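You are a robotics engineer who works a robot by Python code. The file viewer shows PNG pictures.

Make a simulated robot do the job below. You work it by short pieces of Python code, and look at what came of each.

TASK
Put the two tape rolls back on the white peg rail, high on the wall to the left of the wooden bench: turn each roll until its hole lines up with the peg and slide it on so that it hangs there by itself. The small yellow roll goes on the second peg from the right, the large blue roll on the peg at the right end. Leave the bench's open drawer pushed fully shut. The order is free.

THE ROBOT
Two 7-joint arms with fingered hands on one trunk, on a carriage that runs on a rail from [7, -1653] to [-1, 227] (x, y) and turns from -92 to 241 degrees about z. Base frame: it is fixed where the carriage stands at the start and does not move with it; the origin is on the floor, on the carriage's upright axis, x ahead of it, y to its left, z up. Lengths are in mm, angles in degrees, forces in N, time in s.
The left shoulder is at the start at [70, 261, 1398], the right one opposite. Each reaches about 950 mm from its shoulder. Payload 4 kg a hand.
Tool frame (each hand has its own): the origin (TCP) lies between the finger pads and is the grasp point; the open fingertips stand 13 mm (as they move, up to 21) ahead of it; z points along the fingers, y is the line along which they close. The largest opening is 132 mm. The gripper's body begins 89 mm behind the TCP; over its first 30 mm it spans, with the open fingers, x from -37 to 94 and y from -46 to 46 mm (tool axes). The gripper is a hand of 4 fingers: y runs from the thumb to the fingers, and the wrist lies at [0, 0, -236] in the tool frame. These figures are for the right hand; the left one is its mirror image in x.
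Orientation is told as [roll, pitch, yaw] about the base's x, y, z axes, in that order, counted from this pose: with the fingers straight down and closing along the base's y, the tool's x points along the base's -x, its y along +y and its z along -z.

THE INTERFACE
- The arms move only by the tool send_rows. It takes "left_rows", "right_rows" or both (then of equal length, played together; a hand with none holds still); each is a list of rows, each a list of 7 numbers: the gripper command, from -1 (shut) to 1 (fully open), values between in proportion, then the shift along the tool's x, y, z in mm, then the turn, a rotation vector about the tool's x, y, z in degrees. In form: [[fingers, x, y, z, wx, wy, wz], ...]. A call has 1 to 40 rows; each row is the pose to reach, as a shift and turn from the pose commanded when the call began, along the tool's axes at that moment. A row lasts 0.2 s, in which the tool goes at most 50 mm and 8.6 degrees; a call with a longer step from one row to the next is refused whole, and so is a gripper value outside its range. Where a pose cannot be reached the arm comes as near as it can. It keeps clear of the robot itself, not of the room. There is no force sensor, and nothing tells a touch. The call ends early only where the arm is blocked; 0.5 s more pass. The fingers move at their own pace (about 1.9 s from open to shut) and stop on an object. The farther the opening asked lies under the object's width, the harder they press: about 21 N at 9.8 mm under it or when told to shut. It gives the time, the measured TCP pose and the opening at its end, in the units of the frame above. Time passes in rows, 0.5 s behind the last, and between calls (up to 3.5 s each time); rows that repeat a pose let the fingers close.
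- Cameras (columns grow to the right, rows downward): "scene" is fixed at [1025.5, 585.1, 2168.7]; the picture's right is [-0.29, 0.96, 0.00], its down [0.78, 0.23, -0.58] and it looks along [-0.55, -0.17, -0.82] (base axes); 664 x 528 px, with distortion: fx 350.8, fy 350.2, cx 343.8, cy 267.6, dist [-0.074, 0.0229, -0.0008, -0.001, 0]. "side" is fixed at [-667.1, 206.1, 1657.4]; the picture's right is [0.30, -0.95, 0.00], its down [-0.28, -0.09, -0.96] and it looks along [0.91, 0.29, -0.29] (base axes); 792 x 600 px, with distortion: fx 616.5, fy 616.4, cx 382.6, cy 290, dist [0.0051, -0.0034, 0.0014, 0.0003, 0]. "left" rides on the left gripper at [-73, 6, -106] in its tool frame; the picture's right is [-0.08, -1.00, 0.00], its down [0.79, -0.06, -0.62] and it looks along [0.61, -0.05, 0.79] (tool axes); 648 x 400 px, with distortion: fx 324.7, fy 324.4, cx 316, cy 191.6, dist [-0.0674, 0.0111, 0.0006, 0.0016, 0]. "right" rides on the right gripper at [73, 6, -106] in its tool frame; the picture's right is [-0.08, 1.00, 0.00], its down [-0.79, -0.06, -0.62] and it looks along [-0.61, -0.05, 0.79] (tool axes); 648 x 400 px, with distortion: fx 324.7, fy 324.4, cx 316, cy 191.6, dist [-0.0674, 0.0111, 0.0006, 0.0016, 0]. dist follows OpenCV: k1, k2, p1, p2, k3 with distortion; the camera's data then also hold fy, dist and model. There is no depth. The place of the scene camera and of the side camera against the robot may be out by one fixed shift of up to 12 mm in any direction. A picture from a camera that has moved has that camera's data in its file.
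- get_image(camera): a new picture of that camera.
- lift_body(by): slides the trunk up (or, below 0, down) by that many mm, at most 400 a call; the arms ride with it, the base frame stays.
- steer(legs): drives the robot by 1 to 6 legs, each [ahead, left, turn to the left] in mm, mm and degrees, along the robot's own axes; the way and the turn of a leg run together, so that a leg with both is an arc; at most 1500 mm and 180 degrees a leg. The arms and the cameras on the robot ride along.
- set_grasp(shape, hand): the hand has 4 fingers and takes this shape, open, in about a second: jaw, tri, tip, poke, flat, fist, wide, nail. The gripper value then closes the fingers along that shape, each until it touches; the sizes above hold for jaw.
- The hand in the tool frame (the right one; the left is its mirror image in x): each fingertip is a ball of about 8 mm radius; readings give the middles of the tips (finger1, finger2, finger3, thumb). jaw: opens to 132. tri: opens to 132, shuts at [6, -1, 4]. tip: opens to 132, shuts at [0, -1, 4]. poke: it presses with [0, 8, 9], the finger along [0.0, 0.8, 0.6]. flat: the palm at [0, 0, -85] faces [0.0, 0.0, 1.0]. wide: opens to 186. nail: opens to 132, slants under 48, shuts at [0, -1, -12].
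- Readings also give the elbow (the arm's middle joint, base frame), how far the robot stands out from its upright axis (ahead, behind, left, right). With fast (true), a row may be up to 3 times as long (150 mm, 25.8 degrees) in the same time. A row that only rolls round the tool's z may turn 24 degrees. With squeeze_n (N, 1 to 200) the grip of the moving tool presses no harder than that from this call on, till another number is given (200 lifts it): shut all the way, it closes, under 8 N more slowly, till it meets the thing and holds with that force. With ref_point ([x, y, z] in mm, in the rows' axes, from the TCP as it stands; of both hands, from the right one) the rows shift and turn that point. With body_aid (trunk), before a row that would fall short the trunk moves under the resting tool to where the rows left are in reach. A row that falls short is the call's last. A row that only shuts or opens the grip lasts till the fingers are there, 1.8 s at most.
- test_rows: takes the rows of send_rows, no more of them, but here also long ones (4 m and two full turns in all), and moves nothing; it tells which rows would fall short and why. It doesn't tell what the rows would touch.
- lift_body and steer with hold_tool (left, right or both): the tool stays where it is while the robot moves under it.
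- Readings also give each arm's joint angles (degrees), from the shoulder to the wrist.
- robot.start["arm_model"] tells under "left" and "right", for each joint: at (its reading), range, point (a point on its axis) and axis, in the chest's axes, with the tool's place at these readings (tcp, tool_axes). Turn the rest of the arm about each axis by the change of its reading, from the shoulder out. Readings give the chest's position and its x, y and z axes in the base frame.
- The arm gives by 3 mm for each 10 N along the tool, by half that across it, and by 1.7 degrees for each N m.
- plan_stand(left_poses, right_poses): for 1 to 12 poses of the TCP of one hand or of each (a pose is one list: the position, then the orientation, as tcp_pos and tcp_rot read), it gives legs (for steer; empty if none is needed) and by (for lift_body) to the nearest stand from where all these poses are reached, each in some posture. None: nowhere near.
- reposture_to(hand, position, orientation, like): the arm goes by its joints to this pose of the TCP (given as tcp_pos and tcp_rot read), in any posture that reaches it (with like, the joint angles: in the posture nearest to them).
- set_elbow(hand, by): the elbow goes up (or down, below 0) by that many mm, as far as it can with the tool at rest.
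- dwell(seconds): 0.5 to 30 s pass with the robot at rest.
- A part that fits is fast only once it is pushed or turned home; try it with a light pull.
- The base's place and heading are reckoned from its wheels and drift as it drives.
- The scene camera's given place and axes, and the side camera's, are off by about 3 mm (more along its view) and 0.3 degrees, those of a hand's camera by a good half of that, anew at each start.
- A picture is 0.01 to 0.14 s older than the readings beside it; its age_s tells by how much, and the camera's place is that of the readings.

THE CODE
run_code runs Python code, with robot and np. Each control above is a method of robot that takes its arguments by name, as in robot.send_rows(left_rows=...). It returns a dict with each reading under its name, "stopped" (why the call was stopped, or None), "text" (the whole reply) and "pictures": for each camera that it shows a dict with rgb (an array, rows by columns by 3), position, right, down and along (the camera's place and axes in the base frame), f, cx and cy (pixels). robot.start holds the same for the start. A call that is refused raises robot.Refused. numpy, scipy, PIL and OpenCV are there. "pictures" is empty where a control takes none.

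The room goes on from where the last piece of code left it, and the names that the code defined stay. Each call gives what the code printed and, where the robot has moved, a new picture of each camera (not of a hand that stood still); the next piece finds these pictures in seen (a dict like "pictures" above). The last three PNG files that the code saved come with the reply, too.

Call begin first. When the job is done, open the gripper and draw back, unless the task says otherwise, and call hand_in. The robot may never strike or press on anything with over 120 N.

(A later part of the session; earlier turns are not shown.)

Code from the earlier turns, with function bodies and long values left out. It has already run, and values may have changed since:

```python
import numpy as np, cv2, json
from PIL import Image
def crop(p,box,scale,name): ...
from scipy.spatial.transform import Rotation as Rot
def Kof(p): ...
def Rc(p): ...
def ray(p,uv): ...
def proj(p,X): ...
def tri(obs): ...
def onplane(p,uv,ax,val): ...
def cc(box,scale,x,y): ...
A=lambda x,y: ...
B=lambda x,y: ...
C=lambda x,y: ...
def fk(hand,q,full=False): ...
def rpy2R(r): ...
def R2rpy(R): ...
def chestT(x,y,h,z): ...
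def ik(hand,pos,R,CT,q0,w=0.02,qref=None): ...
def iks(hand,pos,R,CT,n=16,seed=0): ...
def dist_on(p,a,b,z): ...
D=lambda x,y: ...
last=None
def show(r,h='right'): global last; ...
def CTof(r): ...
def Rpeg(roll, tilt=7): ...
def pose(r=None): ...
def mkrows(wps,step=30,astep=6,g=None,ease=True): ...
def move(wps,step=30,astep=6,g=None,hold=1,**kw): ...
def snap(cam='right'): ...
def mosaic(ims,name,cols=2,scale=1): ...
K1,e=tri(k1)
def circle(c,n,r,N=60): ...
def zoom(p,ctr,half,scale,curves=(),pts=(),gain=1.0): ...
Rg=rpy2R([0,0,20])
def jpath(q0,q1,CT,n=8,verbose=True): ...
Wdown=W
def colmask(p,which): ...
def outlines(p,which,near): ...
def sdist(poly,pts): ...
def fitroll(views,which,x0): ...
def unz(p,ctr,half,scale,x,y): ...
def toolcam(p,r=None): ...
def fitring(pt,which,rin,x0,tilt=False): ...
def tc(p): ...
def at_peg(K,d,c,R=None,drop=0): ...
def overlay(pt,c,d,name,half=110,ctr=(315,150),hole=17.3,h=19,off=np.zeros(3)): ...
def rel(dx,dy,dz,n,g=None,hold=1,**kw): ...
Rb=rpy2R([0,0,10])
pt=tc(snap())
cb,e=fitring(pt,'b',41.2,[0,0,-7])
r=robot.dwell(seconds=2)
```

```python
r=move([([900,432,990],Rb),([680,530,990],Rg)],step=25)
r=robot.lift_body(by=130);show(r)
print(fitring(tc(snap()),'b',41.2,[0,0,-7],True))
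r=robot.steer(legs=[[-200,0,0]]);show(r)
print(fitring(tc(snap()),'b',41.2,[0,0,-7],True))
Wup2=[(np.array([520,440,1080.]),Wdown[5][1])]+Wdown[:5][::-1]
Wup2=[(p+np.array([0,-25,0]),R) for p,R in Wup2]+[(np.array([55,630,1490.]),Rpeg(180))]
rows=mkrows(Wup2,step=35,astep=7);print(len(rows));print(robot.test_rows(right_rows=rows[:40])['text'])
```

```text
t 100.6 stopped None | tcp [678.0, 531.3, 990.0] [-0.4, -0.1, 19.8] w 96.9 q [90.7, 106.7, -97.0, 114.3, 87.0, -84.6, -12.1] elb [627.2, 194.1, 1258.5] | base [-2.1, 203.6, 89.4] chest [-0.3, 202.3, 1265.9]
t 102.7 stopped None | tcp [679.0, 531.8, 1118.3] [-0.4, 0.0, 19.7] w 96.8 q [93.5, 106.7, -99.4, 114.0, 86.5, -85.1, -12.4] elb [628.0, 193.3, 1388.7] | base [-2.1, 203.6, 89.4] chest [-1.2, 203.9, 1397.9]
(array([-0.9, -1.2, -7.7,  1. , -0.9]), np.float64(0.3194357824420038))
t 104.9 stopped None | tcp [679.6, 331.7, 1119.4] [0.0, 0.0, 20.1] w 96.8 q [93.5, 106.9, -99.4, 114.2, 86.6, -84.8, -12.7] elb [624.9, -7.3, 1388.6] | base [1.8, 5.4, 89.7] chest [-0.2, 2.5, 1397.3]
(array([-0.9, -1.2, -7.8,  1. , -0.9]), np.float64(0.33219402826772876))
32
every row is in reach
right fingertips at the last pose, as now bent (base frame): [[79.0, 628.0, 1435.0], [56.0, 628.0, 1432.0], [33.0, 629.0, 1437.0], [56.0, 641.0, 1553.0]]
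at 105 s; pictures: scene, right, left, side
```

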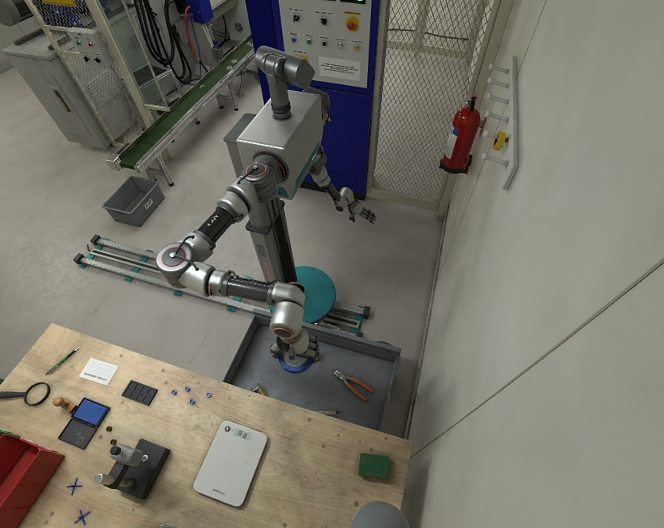

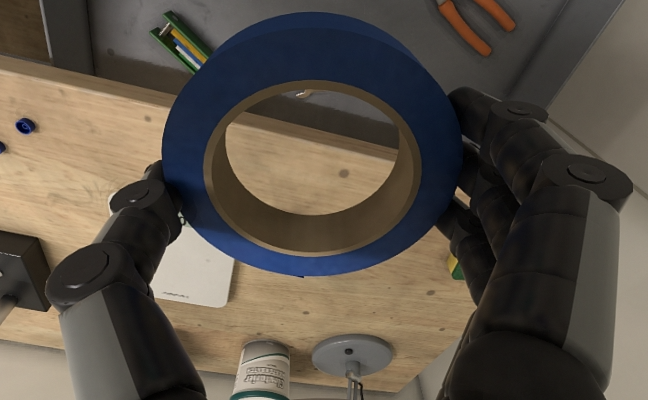

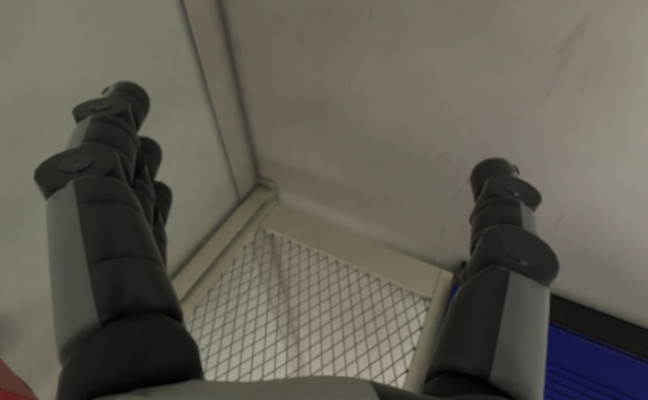

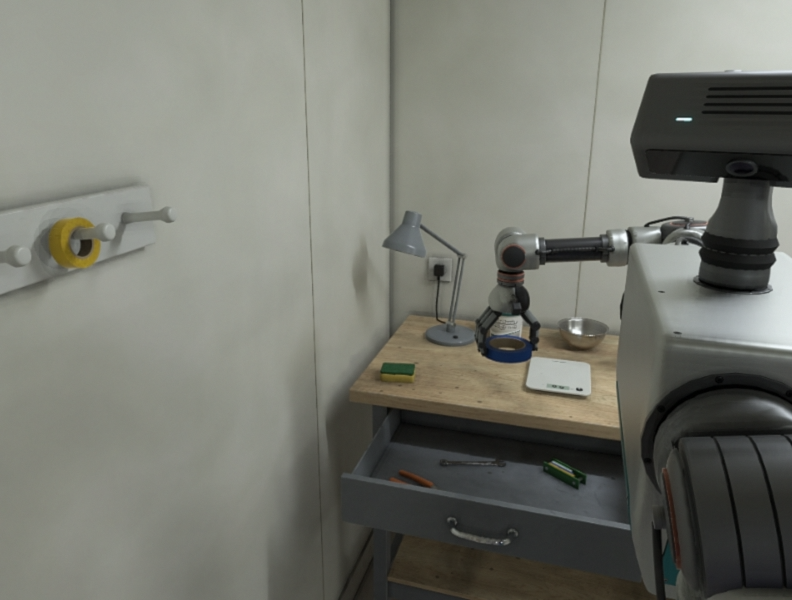

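```python
r=move(Wup2,step=35,astep=7)
cb,e=fitring(tc(snap()),'b',41.2,[0,0,-7],True);print(cb,e)
cB=cb[:3]+[0,0,12]
if e<0.6 and r['stopped'] is None:
    r=move([(at_peg(K1,-70,cB,drop=10),Rpeg(180)),(at_peg(K1,-35,cB,drop=10),Rpeg(180))],step=15)
    pt=tc(snap());print(fitring(pt,'b',41.2,[0,0,-7],True))
    overlay(pt,cB,-35,'a.png',half=160,ctr=(315,170),hole=38,h=24,off=np.array([0,-10,-1.2]))
```

```text
t 111.9 stopped None | tcp [55.0, 629.5, 1490.7] [-83.1, -0.1, 179.9] w 96.7 q [126.7, 23.6, -115.8, 127.9, 29.6, -87.9, -63.8] elb [387.4, 361.6, 1599.3] | base [1.8, 5.4, 89.7] chest [0.0, 2.1, 1397.0]
[ -24.1  -23.7  -41.   -49.1 -122. ] 0.8659516001169245
at 112 s; pictures: scene, right, side
```

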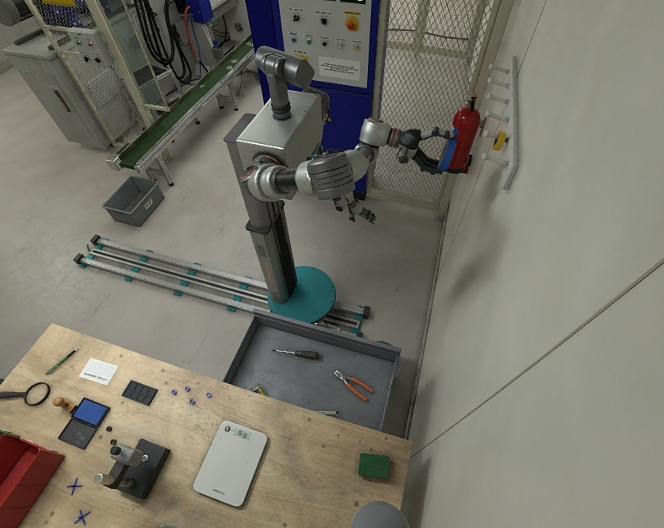

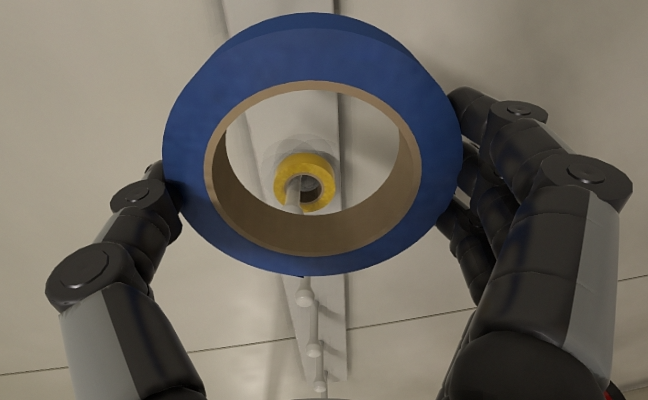

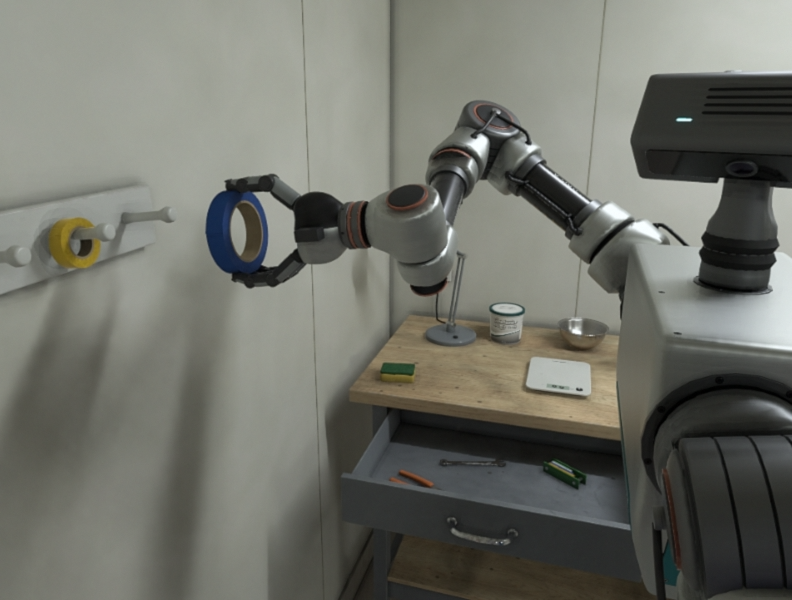

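```python
cB=np.array([-0.9,-1.2,4.3])
r=move([(at_peg(K1,-70,cB,drop=10),Rpeg(180)),(at_peg(K1,-35,cB,drop=10),Rpeg(180))],step=15)
pt=tc(snap())
overlay(pt,cB,-35,'a.png',half=160,ctr=(315,170),hole=38,h=24,off=np.array([0,-10,-1.2]))
```

```text
t 113.4 stopped None | tcp [60.6, 706.2, 1504.1] [-83.0, -0.1, 179.9] w 96.7 q [124.5, 23.0, -117.2, 114.1, 27.9, -76.6, -68.7] elb [381.3, 372.2, 1587.7] | base [1.8, 5.4, 89.7] chest [-0.0, 2.0, 1395.8]
at 113 s; pictures: scene, right, side, a.png
```

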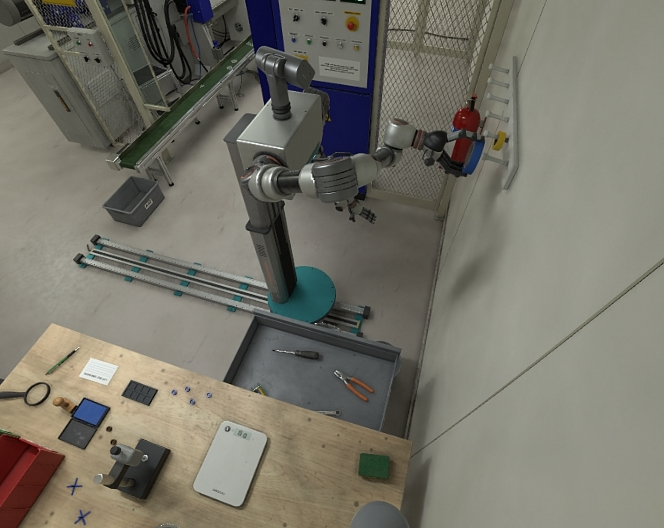

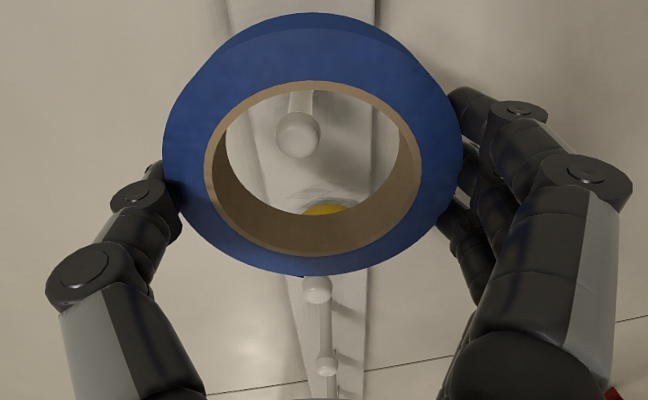

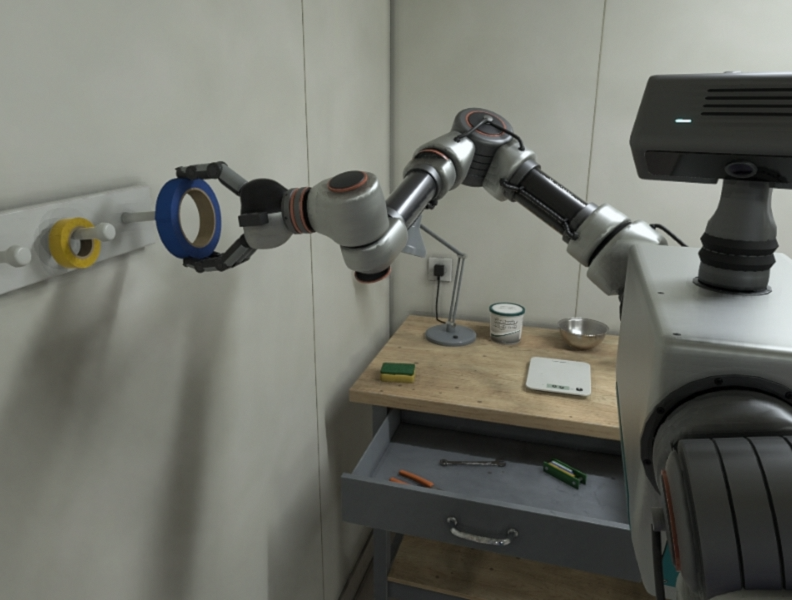

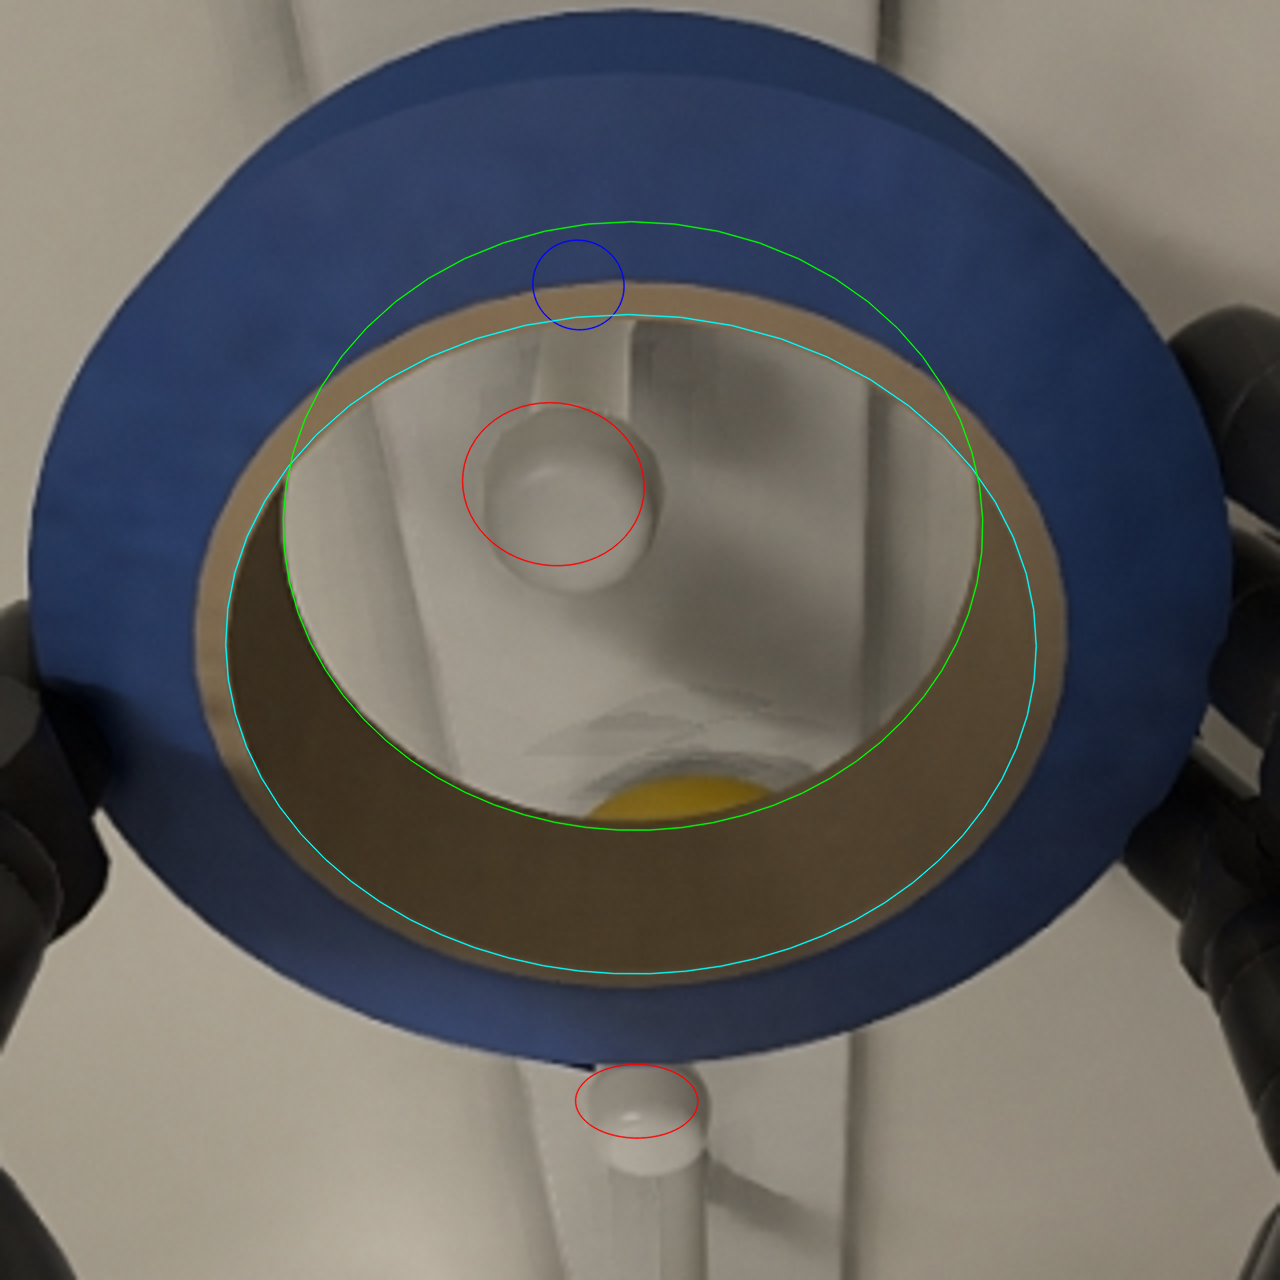

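```python
r=rel(-1.5,8,77,10)
pt=tc(snap())
overlay(pt,cB,44,'a.png',half=160,ctr=(315,170),hole=38,h=24,off=np.array([0,-15.6,0]))
crop(snap('side'),(20,150,220,310),5,'b.png')
```

```text
t 115.7 stopped None | tcp [59.2, 780.6, 1485.7] [-83.1, -0.2, 179.8] w 96.2 q [119.2, 19.5, -119.3, 99.7, 24.5, -67.1, -70.0] elb [362.2, 394.0, 1559.1] | base [1.8, 5.4, 89.7] chest [0.5, 4.9, 1398.4]
at 116 s; pictures: scene, right, side, a.png, b.png
```

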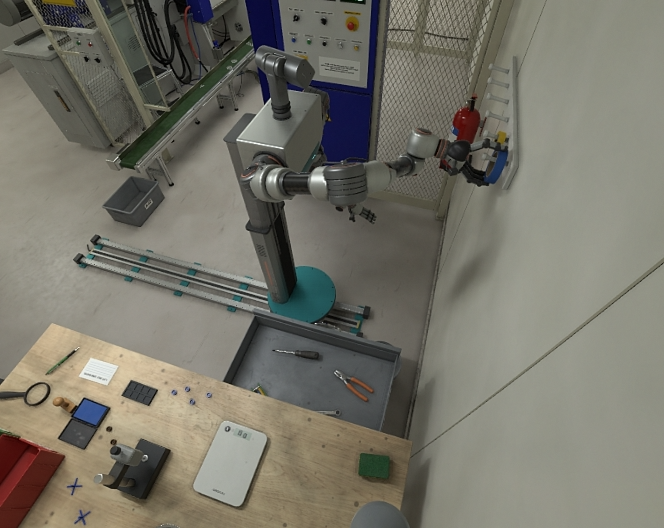

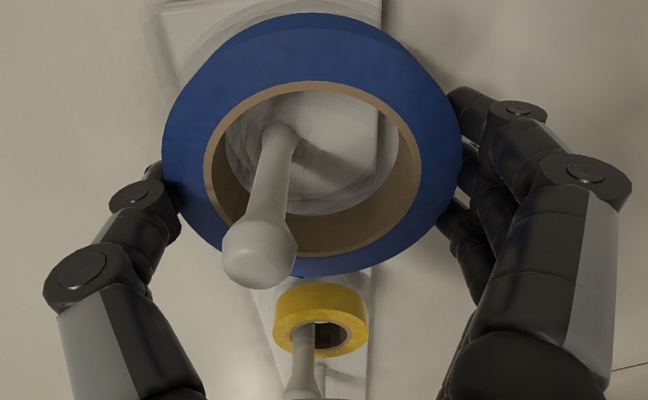

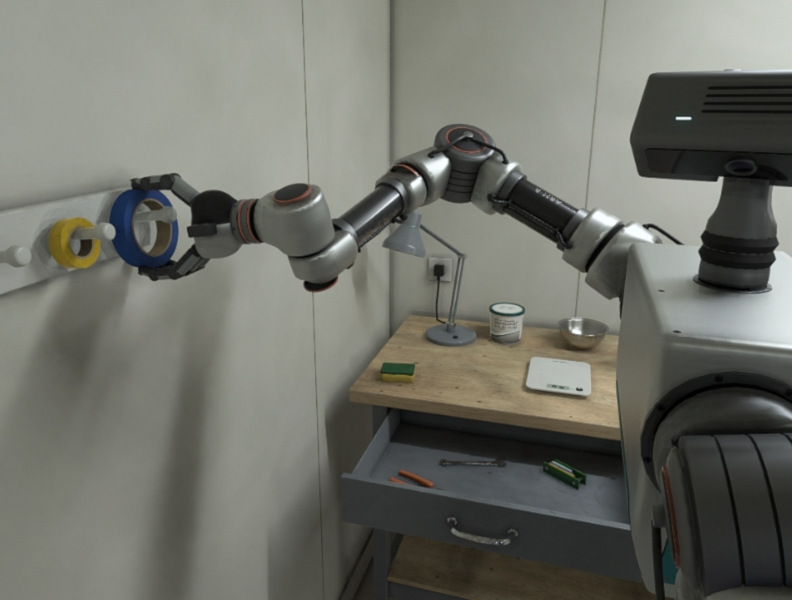

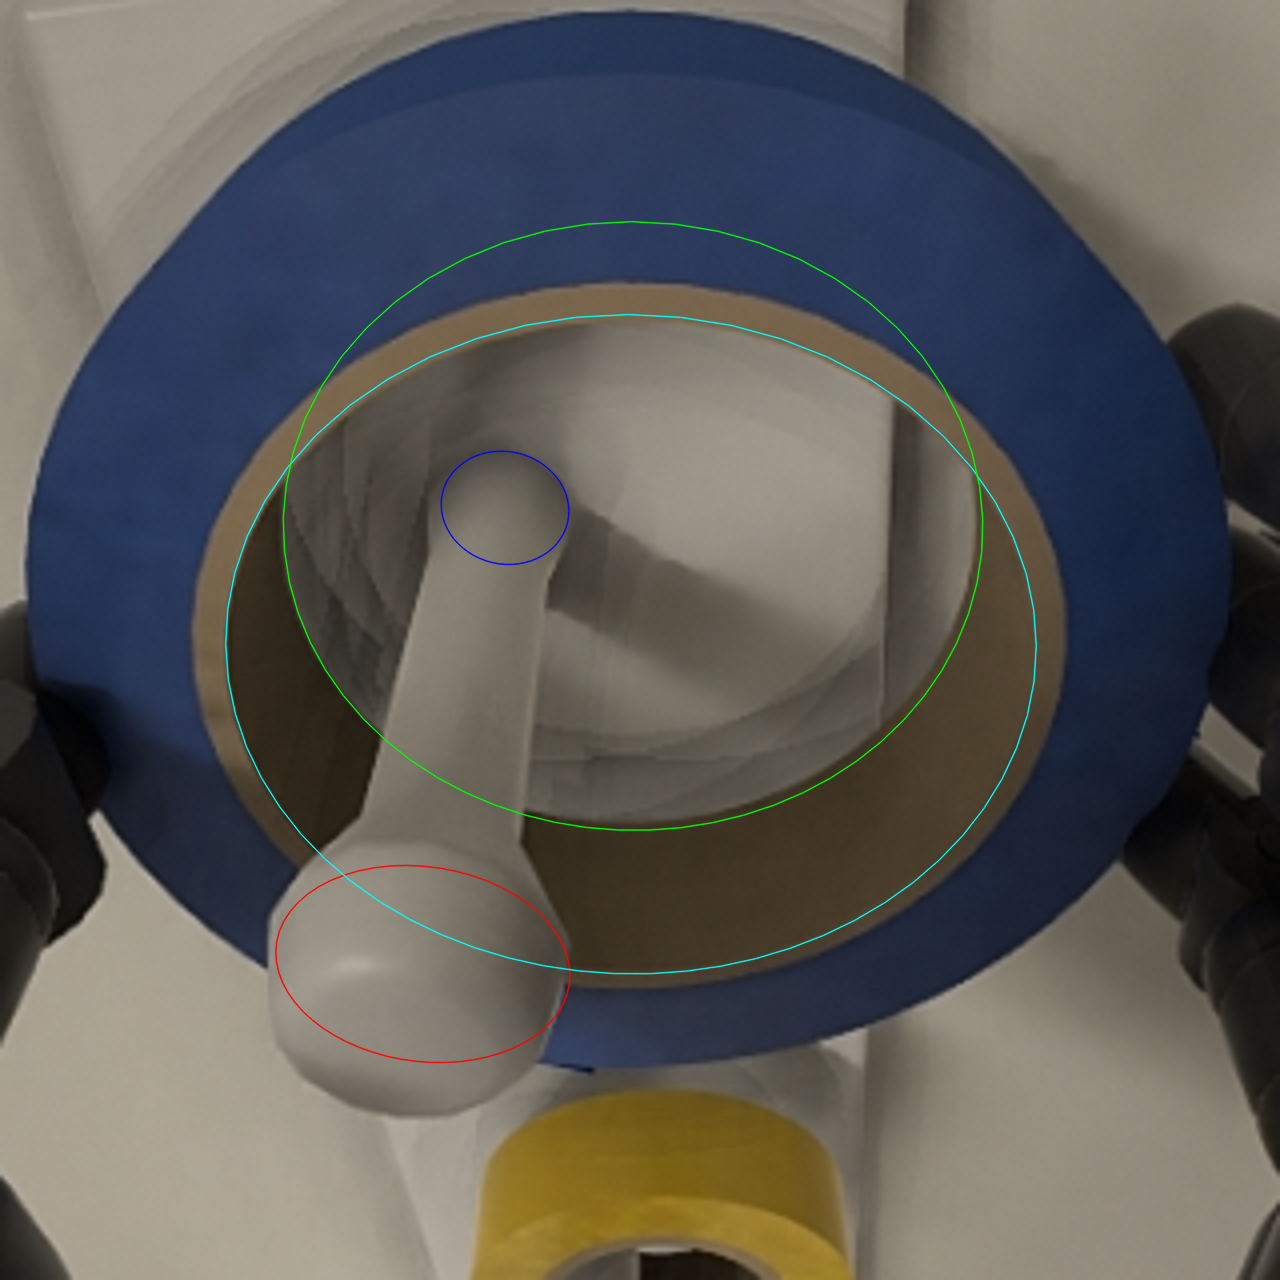

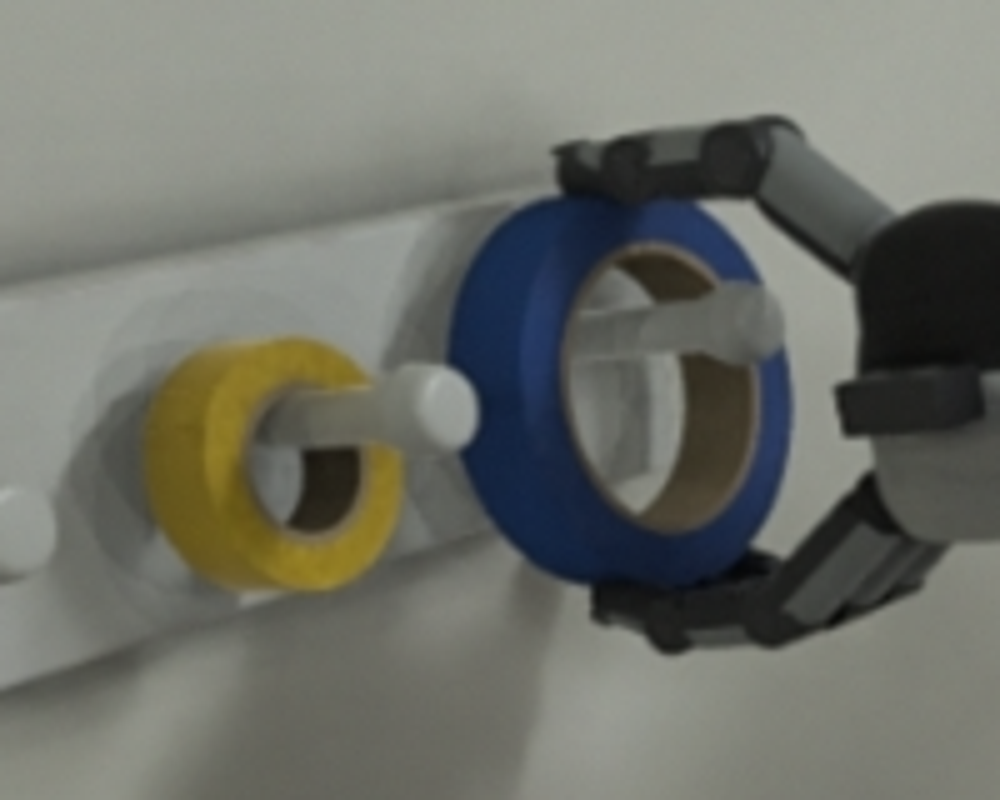

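```python
r=rel(-0.5,13.5,0,4)
pt=tc(snap());Image.fromarray(pt['rgb']).save('a.png')
grip=1.0
r=rel(0,0,0,3,hold=3);print(r['right_fingertips'])
crop(snap('side'),(20,150,220,310),5,'b.png')
```

```text
t 116.9 stopped None | tcp [58.4, 779.0, 1473.4] [-83.1, -0.2, 179.9] w 96.2 q [118.0, 19.5, -119.7, 100.3, 23.0, -67.9, -68.9] elb [362.2, 397.8, 1553.7] | base [1.8, 5.4, 89.7] chest [0.5, 4.7, 1398.4]
t 119.2 stopped None | tcp [58.3, 779.0, 1473.4] [-83.1, -0.2, 179.9] w 131.6 q [118.0, 19.5, -119.7, 100.2, 22.9, -67.9, -68.9] elb [361.3, 395.3, 1552.6] | base [1.8, 5.4, 89.7] chest [0.3, 4.5, 1398.4]
[[22.8, 73.8, 4.5], [0.0, 74.0, 5.1], [-23.4, 73.8, 4.5], [0.6, -76.4, 3.5]]
at 119 s; pictures: scene, right, side, a.png, b.png
```

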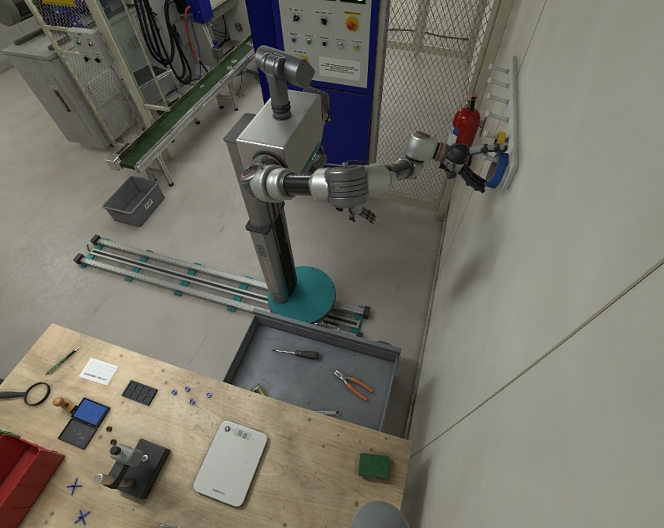

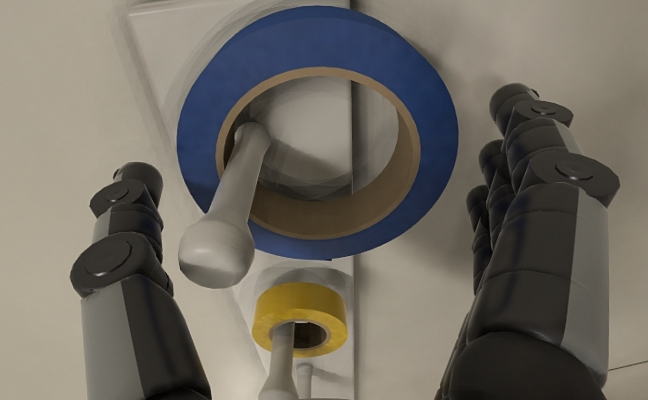

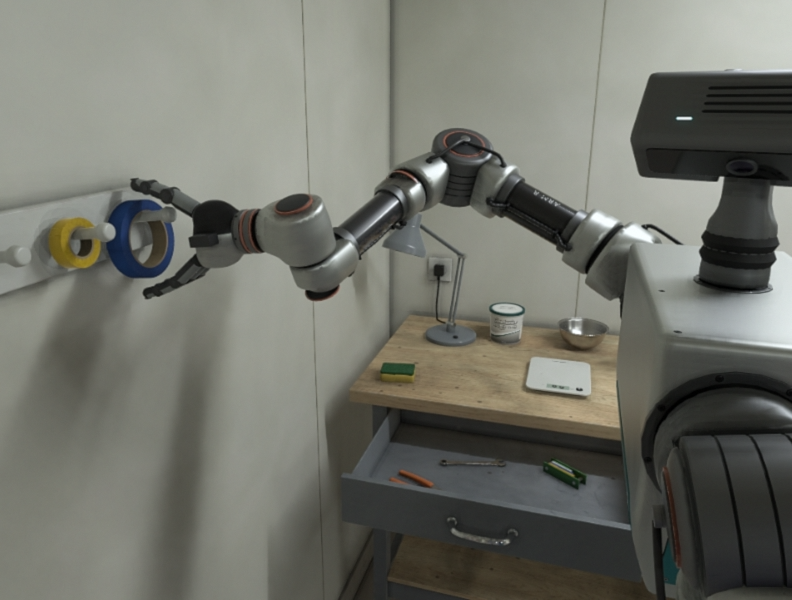

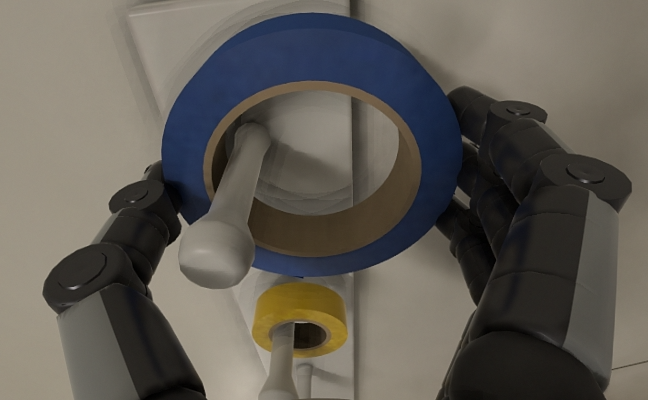

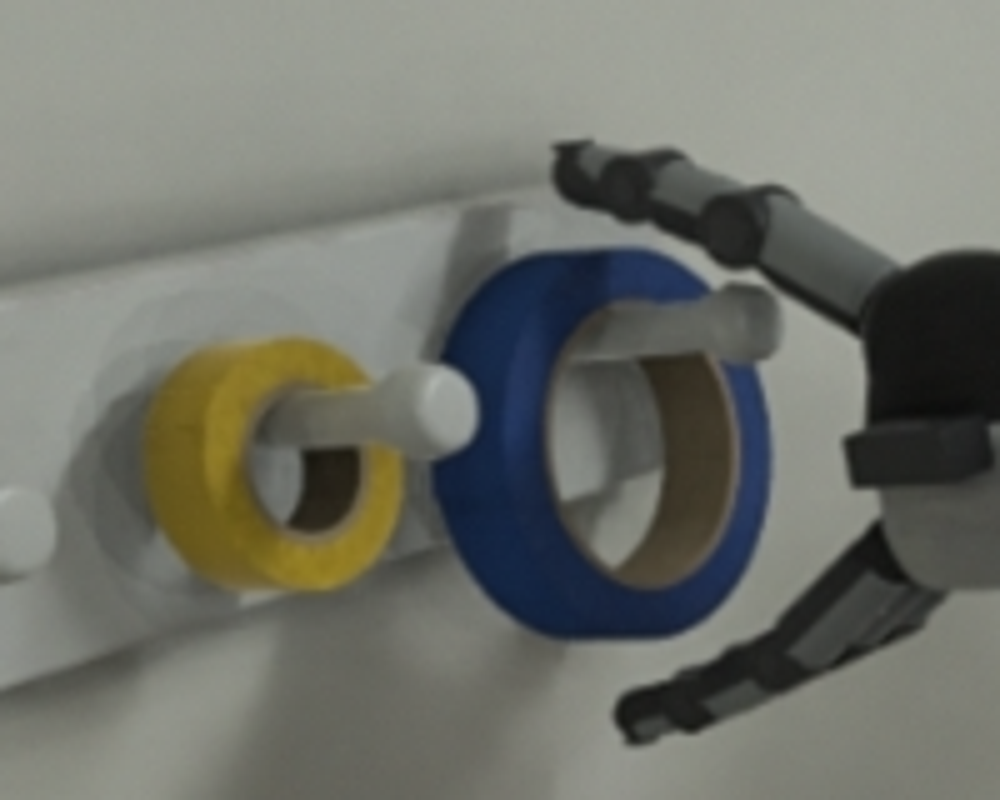

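```python
r=rel(0,0,-140,8)
def Rpush(tilt,roll,yaw=0):
    # tool z along +x tilted down; roll 0: camera on top
    z=np.array([np.cos(np.radians(tilt)),0,-np.sin(np.radians(tilt))]);x=np.array([np.sin(np.radians(tilt)),0,np.cos(np.radians(tilt))])
    R=np.array([x,np.cross(z,x),z]).T
    return Rot.from_euler('z',yaw,degrees=True).as_matrix()@R@Rot.from_euler('z',roll,degrees=True).as_matrix()
for cy,zc in [(0,1270),(-150,1270),(-150,1200)]:
  CTd=chestT(0,cy,89.7,zc)
  for roll in (0,90,-90):
    print(cy,zc,'roll',roll,'cam side',Rpush(20,roll)[:,0])
    o=iks('right',np.array([400,190,800.]),Rpush(20,roll),CTd,10)[:2]
    for q,m,el in o:
        q2,e=ik('right',np.array([800,190,800.]),Rpush(20,roll),CTd,q);T,pts=fk('right',q2,True)
        print('   ',q,round(m),el,'->',q2,round(e,1),CTd[:3,:3]@pts[3]+CTd[:3,3])
```

```text
t 121.5 stopped None | tcp [58.3, 640.5, 1489.6] [-83.1, -0.2, 179.9] w 131.6 q [125.4, 24.2, -115.7, 126.3, 28.4, -86.8, -64.9] elb [386.5, 367.4, 1591.9] | base [1.8, 5.4, 89.7] chest [0.2, 4.9, 1398.4]
0 1270 roll 0 cam side [0.3 0.  0.9]
    [-40.7 -23.    1.9 130.3  94.   73.6  -2.8] 0 [ 115.8 -130.6  989.1] -> [-32.6  21.2  41.  103.7 148.3  60.8 -10.7] 0.0 [414.4 -95.7 971.1]
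    [  60.7   22.  -141.2  108.3 -116.   115.   117.6] 0 [ 384.   363.7 1075.8] -> [  73.2   75.7 -147.    93.9 -163.1   82.1   75.5] 0.0 [ 618.8  162.9 1213.6]
0 1270 roll 90 cam side [ 0. -1.  0.]
    [ -30.9   14.1  -30.8  108.3  -63.9 -115.   -61.7] 0 [335.8 -96.2 942.8] -> [-41.8  40.9   7.7  90.9 -32.2 -73.2 -57.2] 0.0 [ 507.6  -95.4 1041.4]
    [-40.7 -23.    1.9 130.3  94.   73.6  87.2] 0 [ 115.8 -130.6  989.1] -> [-32.6  21.2  41.  103.7 148.2  60.8  79.3] 0.0 [414.4 -95.7 971. ]
0 1270 roll -90 cam side [0. 1. 0.]
    [-37.   -4.4 -13.3 107.3 -79.4 -94.2 110.9] 19 [ 224.9 -130.2  955.5] -> [-35.3  27.5  19.4  89.3 -41.6 -64.4 109.3] 0.0 [442.1 -96.2 987.2]
    [  63.7   17.2 -147.   107.9 -111.3  109.3   30.3] 0 [ 357.1  380.  1086.5] -> [  73.3   75.7 -147.    93.9 -163.1   82.1  -14.5] 0.0 [ 618.7  162.9 1213.6]
-150 1270 roll 0 cam side [0.3 0.  0.9]
    [  68.9   25.  -132.1   95.  -121.8  115.    91.2] 0 [ 399.4  234.6 1125.4] -> [  78.5   60.7 -147.    77.  -147.9   75.3   65.7] 0.0 [ 578.8  105.1 1204.8]
    [  -8.8   11.2  -30.    95.   -58.2 -115.  -160.3] 0 [ 318.2 -111.3  901.7] -> [ -13.5   40.4   -3.1   77.1  -31.4  -75.7 -158. ] 0.0 [ 501.6 -118.9  986. ]
-150 1270 roll 90 cam side [ 0. -1.  0.]
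    [-13.6  -4.6 -12.1  93.6 -75.6 -97.7 -77.7] 17 [ 224.7 -138.3  902.3] -> [ -9.6  27.2  13.2  74.9 -45.1 -66.5 -80. ] 0.0 [ 438.2 -107.2  941.6]
    [-15.9 -23.    6.4 116.8  92.1  77.5  77.9] 0 [ 118.8 -145.3  930.3] -> [ -6.6  18.3  38.1  92.  137.   60.2  67.9] 0.0 [396.6 -97.3 921.8]
-150 1270 roll -90 cam side [0. 1. 0.]
    [-13.5  -4.4 -12.3  93.6 -75.3 -98.  102.3] 17 [ 226.1 -138.   902.1] -> [ -9.7  27.4  13.   74.9 -44.9 -66.6 100.2] 0.0 [ 439.2 -107.4  942.1]
    [  74.6   18.1 -143.5   94.1 -112.2  106.1    5.9] 4 [ 361.   258.4 1149.9] -> [  78.5   60.7 -147.    77.  -147.9   75.2  -24.3] 0.0 [ 578.8  105.1 1204.8]
-150 1200 roll 0 cam side [0.3 0.  0.9]
    [  80.2   25.  -137.4  105.8 -112.8  115.    95.7] 0 [ 401.1  255.7 1118.4] -> [  93.5   72.7 -147.    89.9 -154.1   82.7   54.8] 0.0 [ 612.7   45.2 1181.5]
    [  82.2   25.6 -145.8  127.8   74.3 -115.   -60.8] 0 [ 408.2  254.8 1127.8] -> [  81.1   78.7 -147.    98.8   17.   -86.1 -111.4] 0.0 [ 623.7    1.6 1160. ]
-150 1200 roll 90 cam side [ 0. -1.  0.]
    [-16.5 -23.    2.2 128.1  92.   81.3  67. ] 0 [ 116.7 -148.   861.8] -> [ -7.1  18.9  41.6 102.5 142.9  66.1  57.7] 0.0 [ 401.5 -101.5  854. ]
    [  -9.8    7.4  -24.5  105.8  -67.1 -115.   -84.8] 0 [ 296.1 -116.6  829.4] -> [-14.8  35.3  10.6  88.4 -34.3 -77.3 -84. ] 0.0 [ 481.1 -129.8  901.4]
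-150 1200 roll -90 cam side [0. 1. 0.]
    [-13.4  -6.8 -11.3 105.  -79.3 -99.2  90.2] 16 [ 211.2 -137.1  833.7] -> [ -9.8  25.5  20.1  87.  -42.8 -70.2  86.4] 0.0 [ 431.3 -109.8  868.2]
    [  82.8   21.7 -142.1  105.5 -109.2  110.7    7.5] 4 [ 382.8  265.5 1131.4] -> [  93.5   72.7 -147.    89.9 -154.1   82.7  -35.2] 0.0 [ 612.7   45.3 1181.5]
at 121 s; pictures: scene, right, side
```

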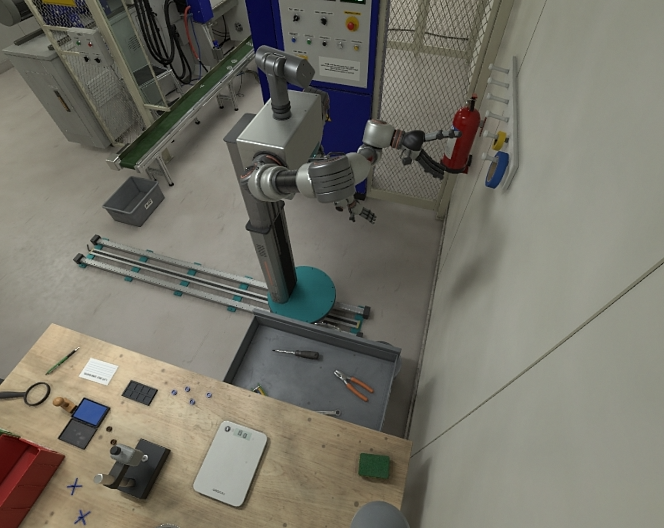

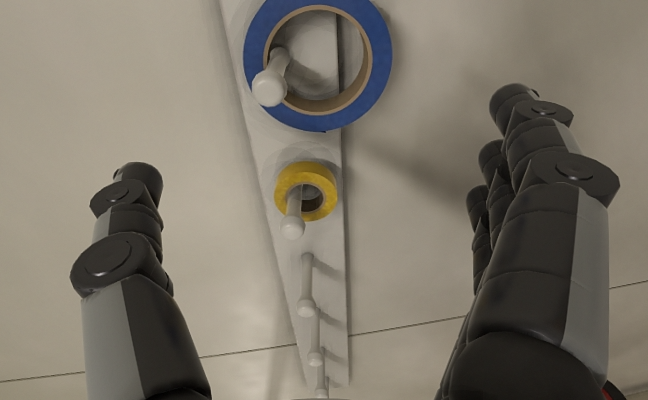

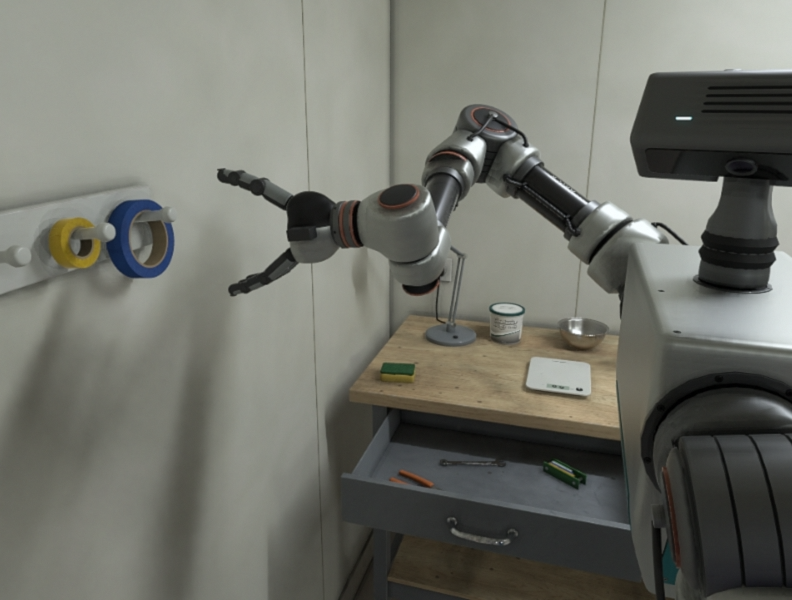

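```python
r=robot.steer(legs=[[-100,0,0],[0,0,-45]]);show(r);show(r,'left')
CTd=CTof(last).copy();CTd[2,3]=1270
for roll in (0,90,-90):
    Rq=Rpush(25,roll,15);print('roll',roll,'cam side',Rq[:,0])
    for q,m,el in iks('right',np.array([380,190,800.]),Rq,CTd,12)[:3]:
        q2,e=ik('right',np.array([800,190,800.]),Rq,CTd,q);T,pts=fk('right',q2,True)
        print('   ',q,round(m),el,'->',q2,round(e,1),CTd[:3,:3]@pts[3]+CTd[:3,3])
```

```text
t 124.5 stopped None | tcp [495.2, 309.3, 1490.8] [-83.0, 0.1, 134.6] w 131.6 q [125.5, 24.3, -115.7, 126.4, 28.5, -86.5, -65.2] elb [533.7, -115.9, 1590.7] | base [0.3, -97.1, 44.3] chest [1.6, -95.8, 1397.8]
t 124.5 stopped None | tcp [-137.1, 426.8, 535.7] [27.8, 9.7, -47.6] w 132.1 q [-11.9, 10.2, -0.3, 39.6, -1.6, 0.3, 2.0] elb [-212.3, 154.3, 1032.3] | base [0.3, -97.1, 44.3] chest [1.6, -95.8, 1397.8]
roll 0 cam side [0.4 0.1 0.9]
    [  1.    1.  -51.8 105.8 117.7  89.2 -17.6] 24 [ 240.1 -202.2  897.3] -> [ 31.   20.  -29.8  70.1 153.   53.1 -21.2] 0.0 [ 460.6 -169.3  979.1]
    [  73.2  -14.3 -135.1   87.8 -142.2  107.7   62.6] 7 [ 393.5   81.7 1145.8] -> [  81.2   12.5 -144.7   58.2 -152.7   55.4   46.4] 0.0 [ 535.   -26.2 1188.5]
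    [  33.5    8.6 -103.5   90.7  -21.9 -115.  -149.3] 0 [ 395.1 -111.5  954.9] -> [  51.8   29.2  -96.7   61.7  -10.5  -60.8 -150.1] 0.0 [ 532.  -157.6 1056.6]
roll 90 cam side [ 0.3 -1.   0. ]
    [  8.3   3.4 -70.1  85.2 -55.3 -95.5 -81.8] 19 [ 275.2 -182.6  901.7] -> [ 33.8  21.3 -55.6  57.3 -31.5 -53.5 -81.2] 0.0 [ 464.1 -163.2  983.3]
    [ -5.1  -5.8 -50.5  83.6 -73.1 -79.2 -89.4] 17 [ 182.1 -197.8  901.4] -> [ 27.5  12.5 -33.6  55.2 -44.4 -46.6 -92.2] 0.0 [ 416.8 -143.5  956.1]
    [-20.7 -22.6 -26.9 107.   97.7  54.7  61.6] 0 [  58.  -186.7  943.5] -> [ 24.    6.9  -4.3  71.8 144.3  43.   49.4] 0.0 [ 391.7 -137.8  944.4]
roll -90 cam side [-0.3  1.   0. ]
    [  -5.9   -4.3  -44.3  106.3  111.8   80.3 -111.5] 19 [ 188.2 -208.7  899.7] -> [  28.2   16.4  -21.8   70.7  150.    50.4 -116.9] 0.0 [ 440.1 -163.1  965.6]
    [ -5.6  -6.4 -49.6  83.5 -74.  -78.3  90.3] 17 [ 177.4 -197.7  902.1] -> [ 27.3  12.  -32.5  55.1 -45.  -46.2  87.3] 0.0 [ 414.5 -142.   955.2]
    [  78.9  -23.  -145.5   85.8 -129.5   99.2  -19.3] 0 [ 352.8  109.9 1179.7] -> [  81.7   11.4 -147.    57.9 -151.3   54.8  -42.3] 0.0 [ 531.7  -20.8 1190.5]
at 125 s; pictures: scene, right, left, side
```

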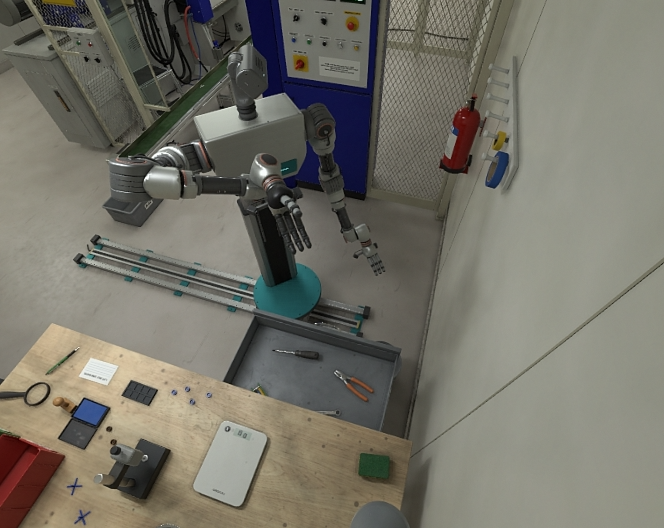

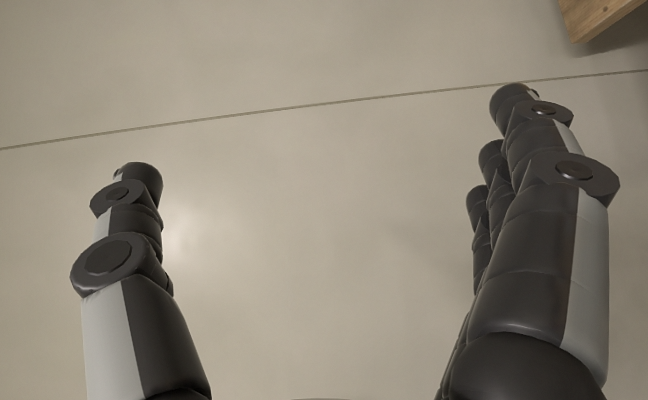

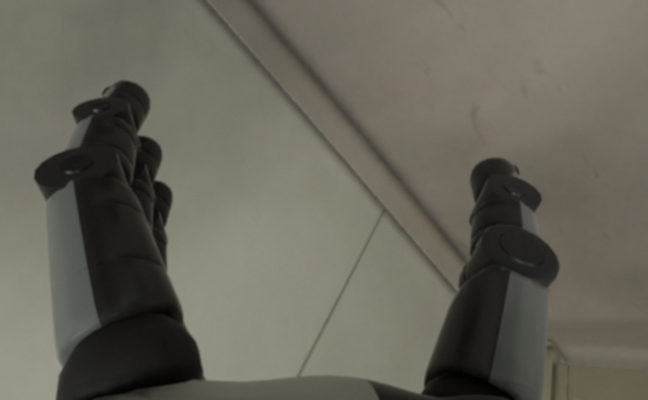

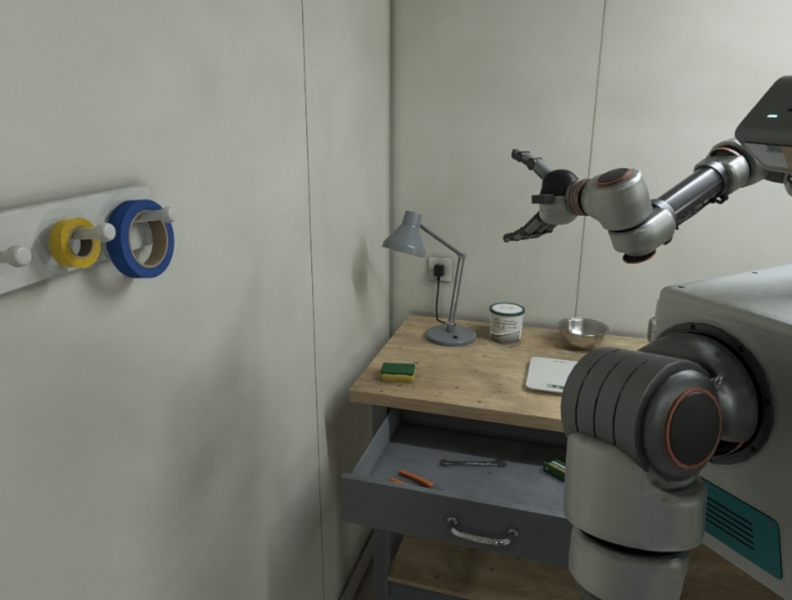

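```python
r=robot.set_grasp(shape='fist',hand='right');show(r);print(r['right_fingertips'],r['right_shape'])
Rq=Rpush(25,90,20)
W3=[([480,250,1250],Rpush(20,90,35)),([420,180,1080],Rq)]
t=robot.test_rows(right_rows=mkrows(W3))['text'];print(t)
if 'every row is in reach' in t:
    r=move(W3)
    r=robot.lift_body(by=-120);show(r)
```

```text
t 126.1 stopped None | tcp [493.7, 310.5, 1490.3] [-83.0, 0.2, 134.6] w 0.0 q [125.5, 24.3, -115.7, 126.3, 28.6, -86.6, -65.1] elb [533.7, -115.9, 1590.7] | base [0.4, -97.1, 44.3] chest [1.1, -95.6, 1397.8]
[[22.7, -39.6, -99.7], [0.4, -0.5, 8.4], [-23.4, -40.3, -101.3], [0.1, -8.1, 2.4]] fist
every row is in reach
right fingertips at the last pose, as now bent (base frame): [[359.0, 133.0, 1159.0], [426.0, 182.0, 1077.0], [342.0, 175.0, 1160.0], [424.0, 181.0, 1087.0]]
t 130.0 stopped None | tcp [418.3, 180.4, 1080.7] [-65.0, -0.2, 110.0] w 0.0 q [91.8, -0.5, -140.5, 128.9, 39.8, -115.3, -12.1] elb [482.8, 47.5, 1386.9] | base [0.4, -97.1, 44.3] chest [0.1, -95.8, 1400.6]
t 132.1 stopped None | tcp [419.4, 180.0, 961.3] [-65.0, -0.2, 110.1] w 0.0 q [92.2, -0.5, -140.5, 129.1, 40.1, -115.1, -12.0] elb [483.7, 46.3, 1268.6] | base [0.4, -97.1, 44.3] chest [0.3, -96.9, 1278.4]
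at 132 s; pictures: scene, right, left, side
```

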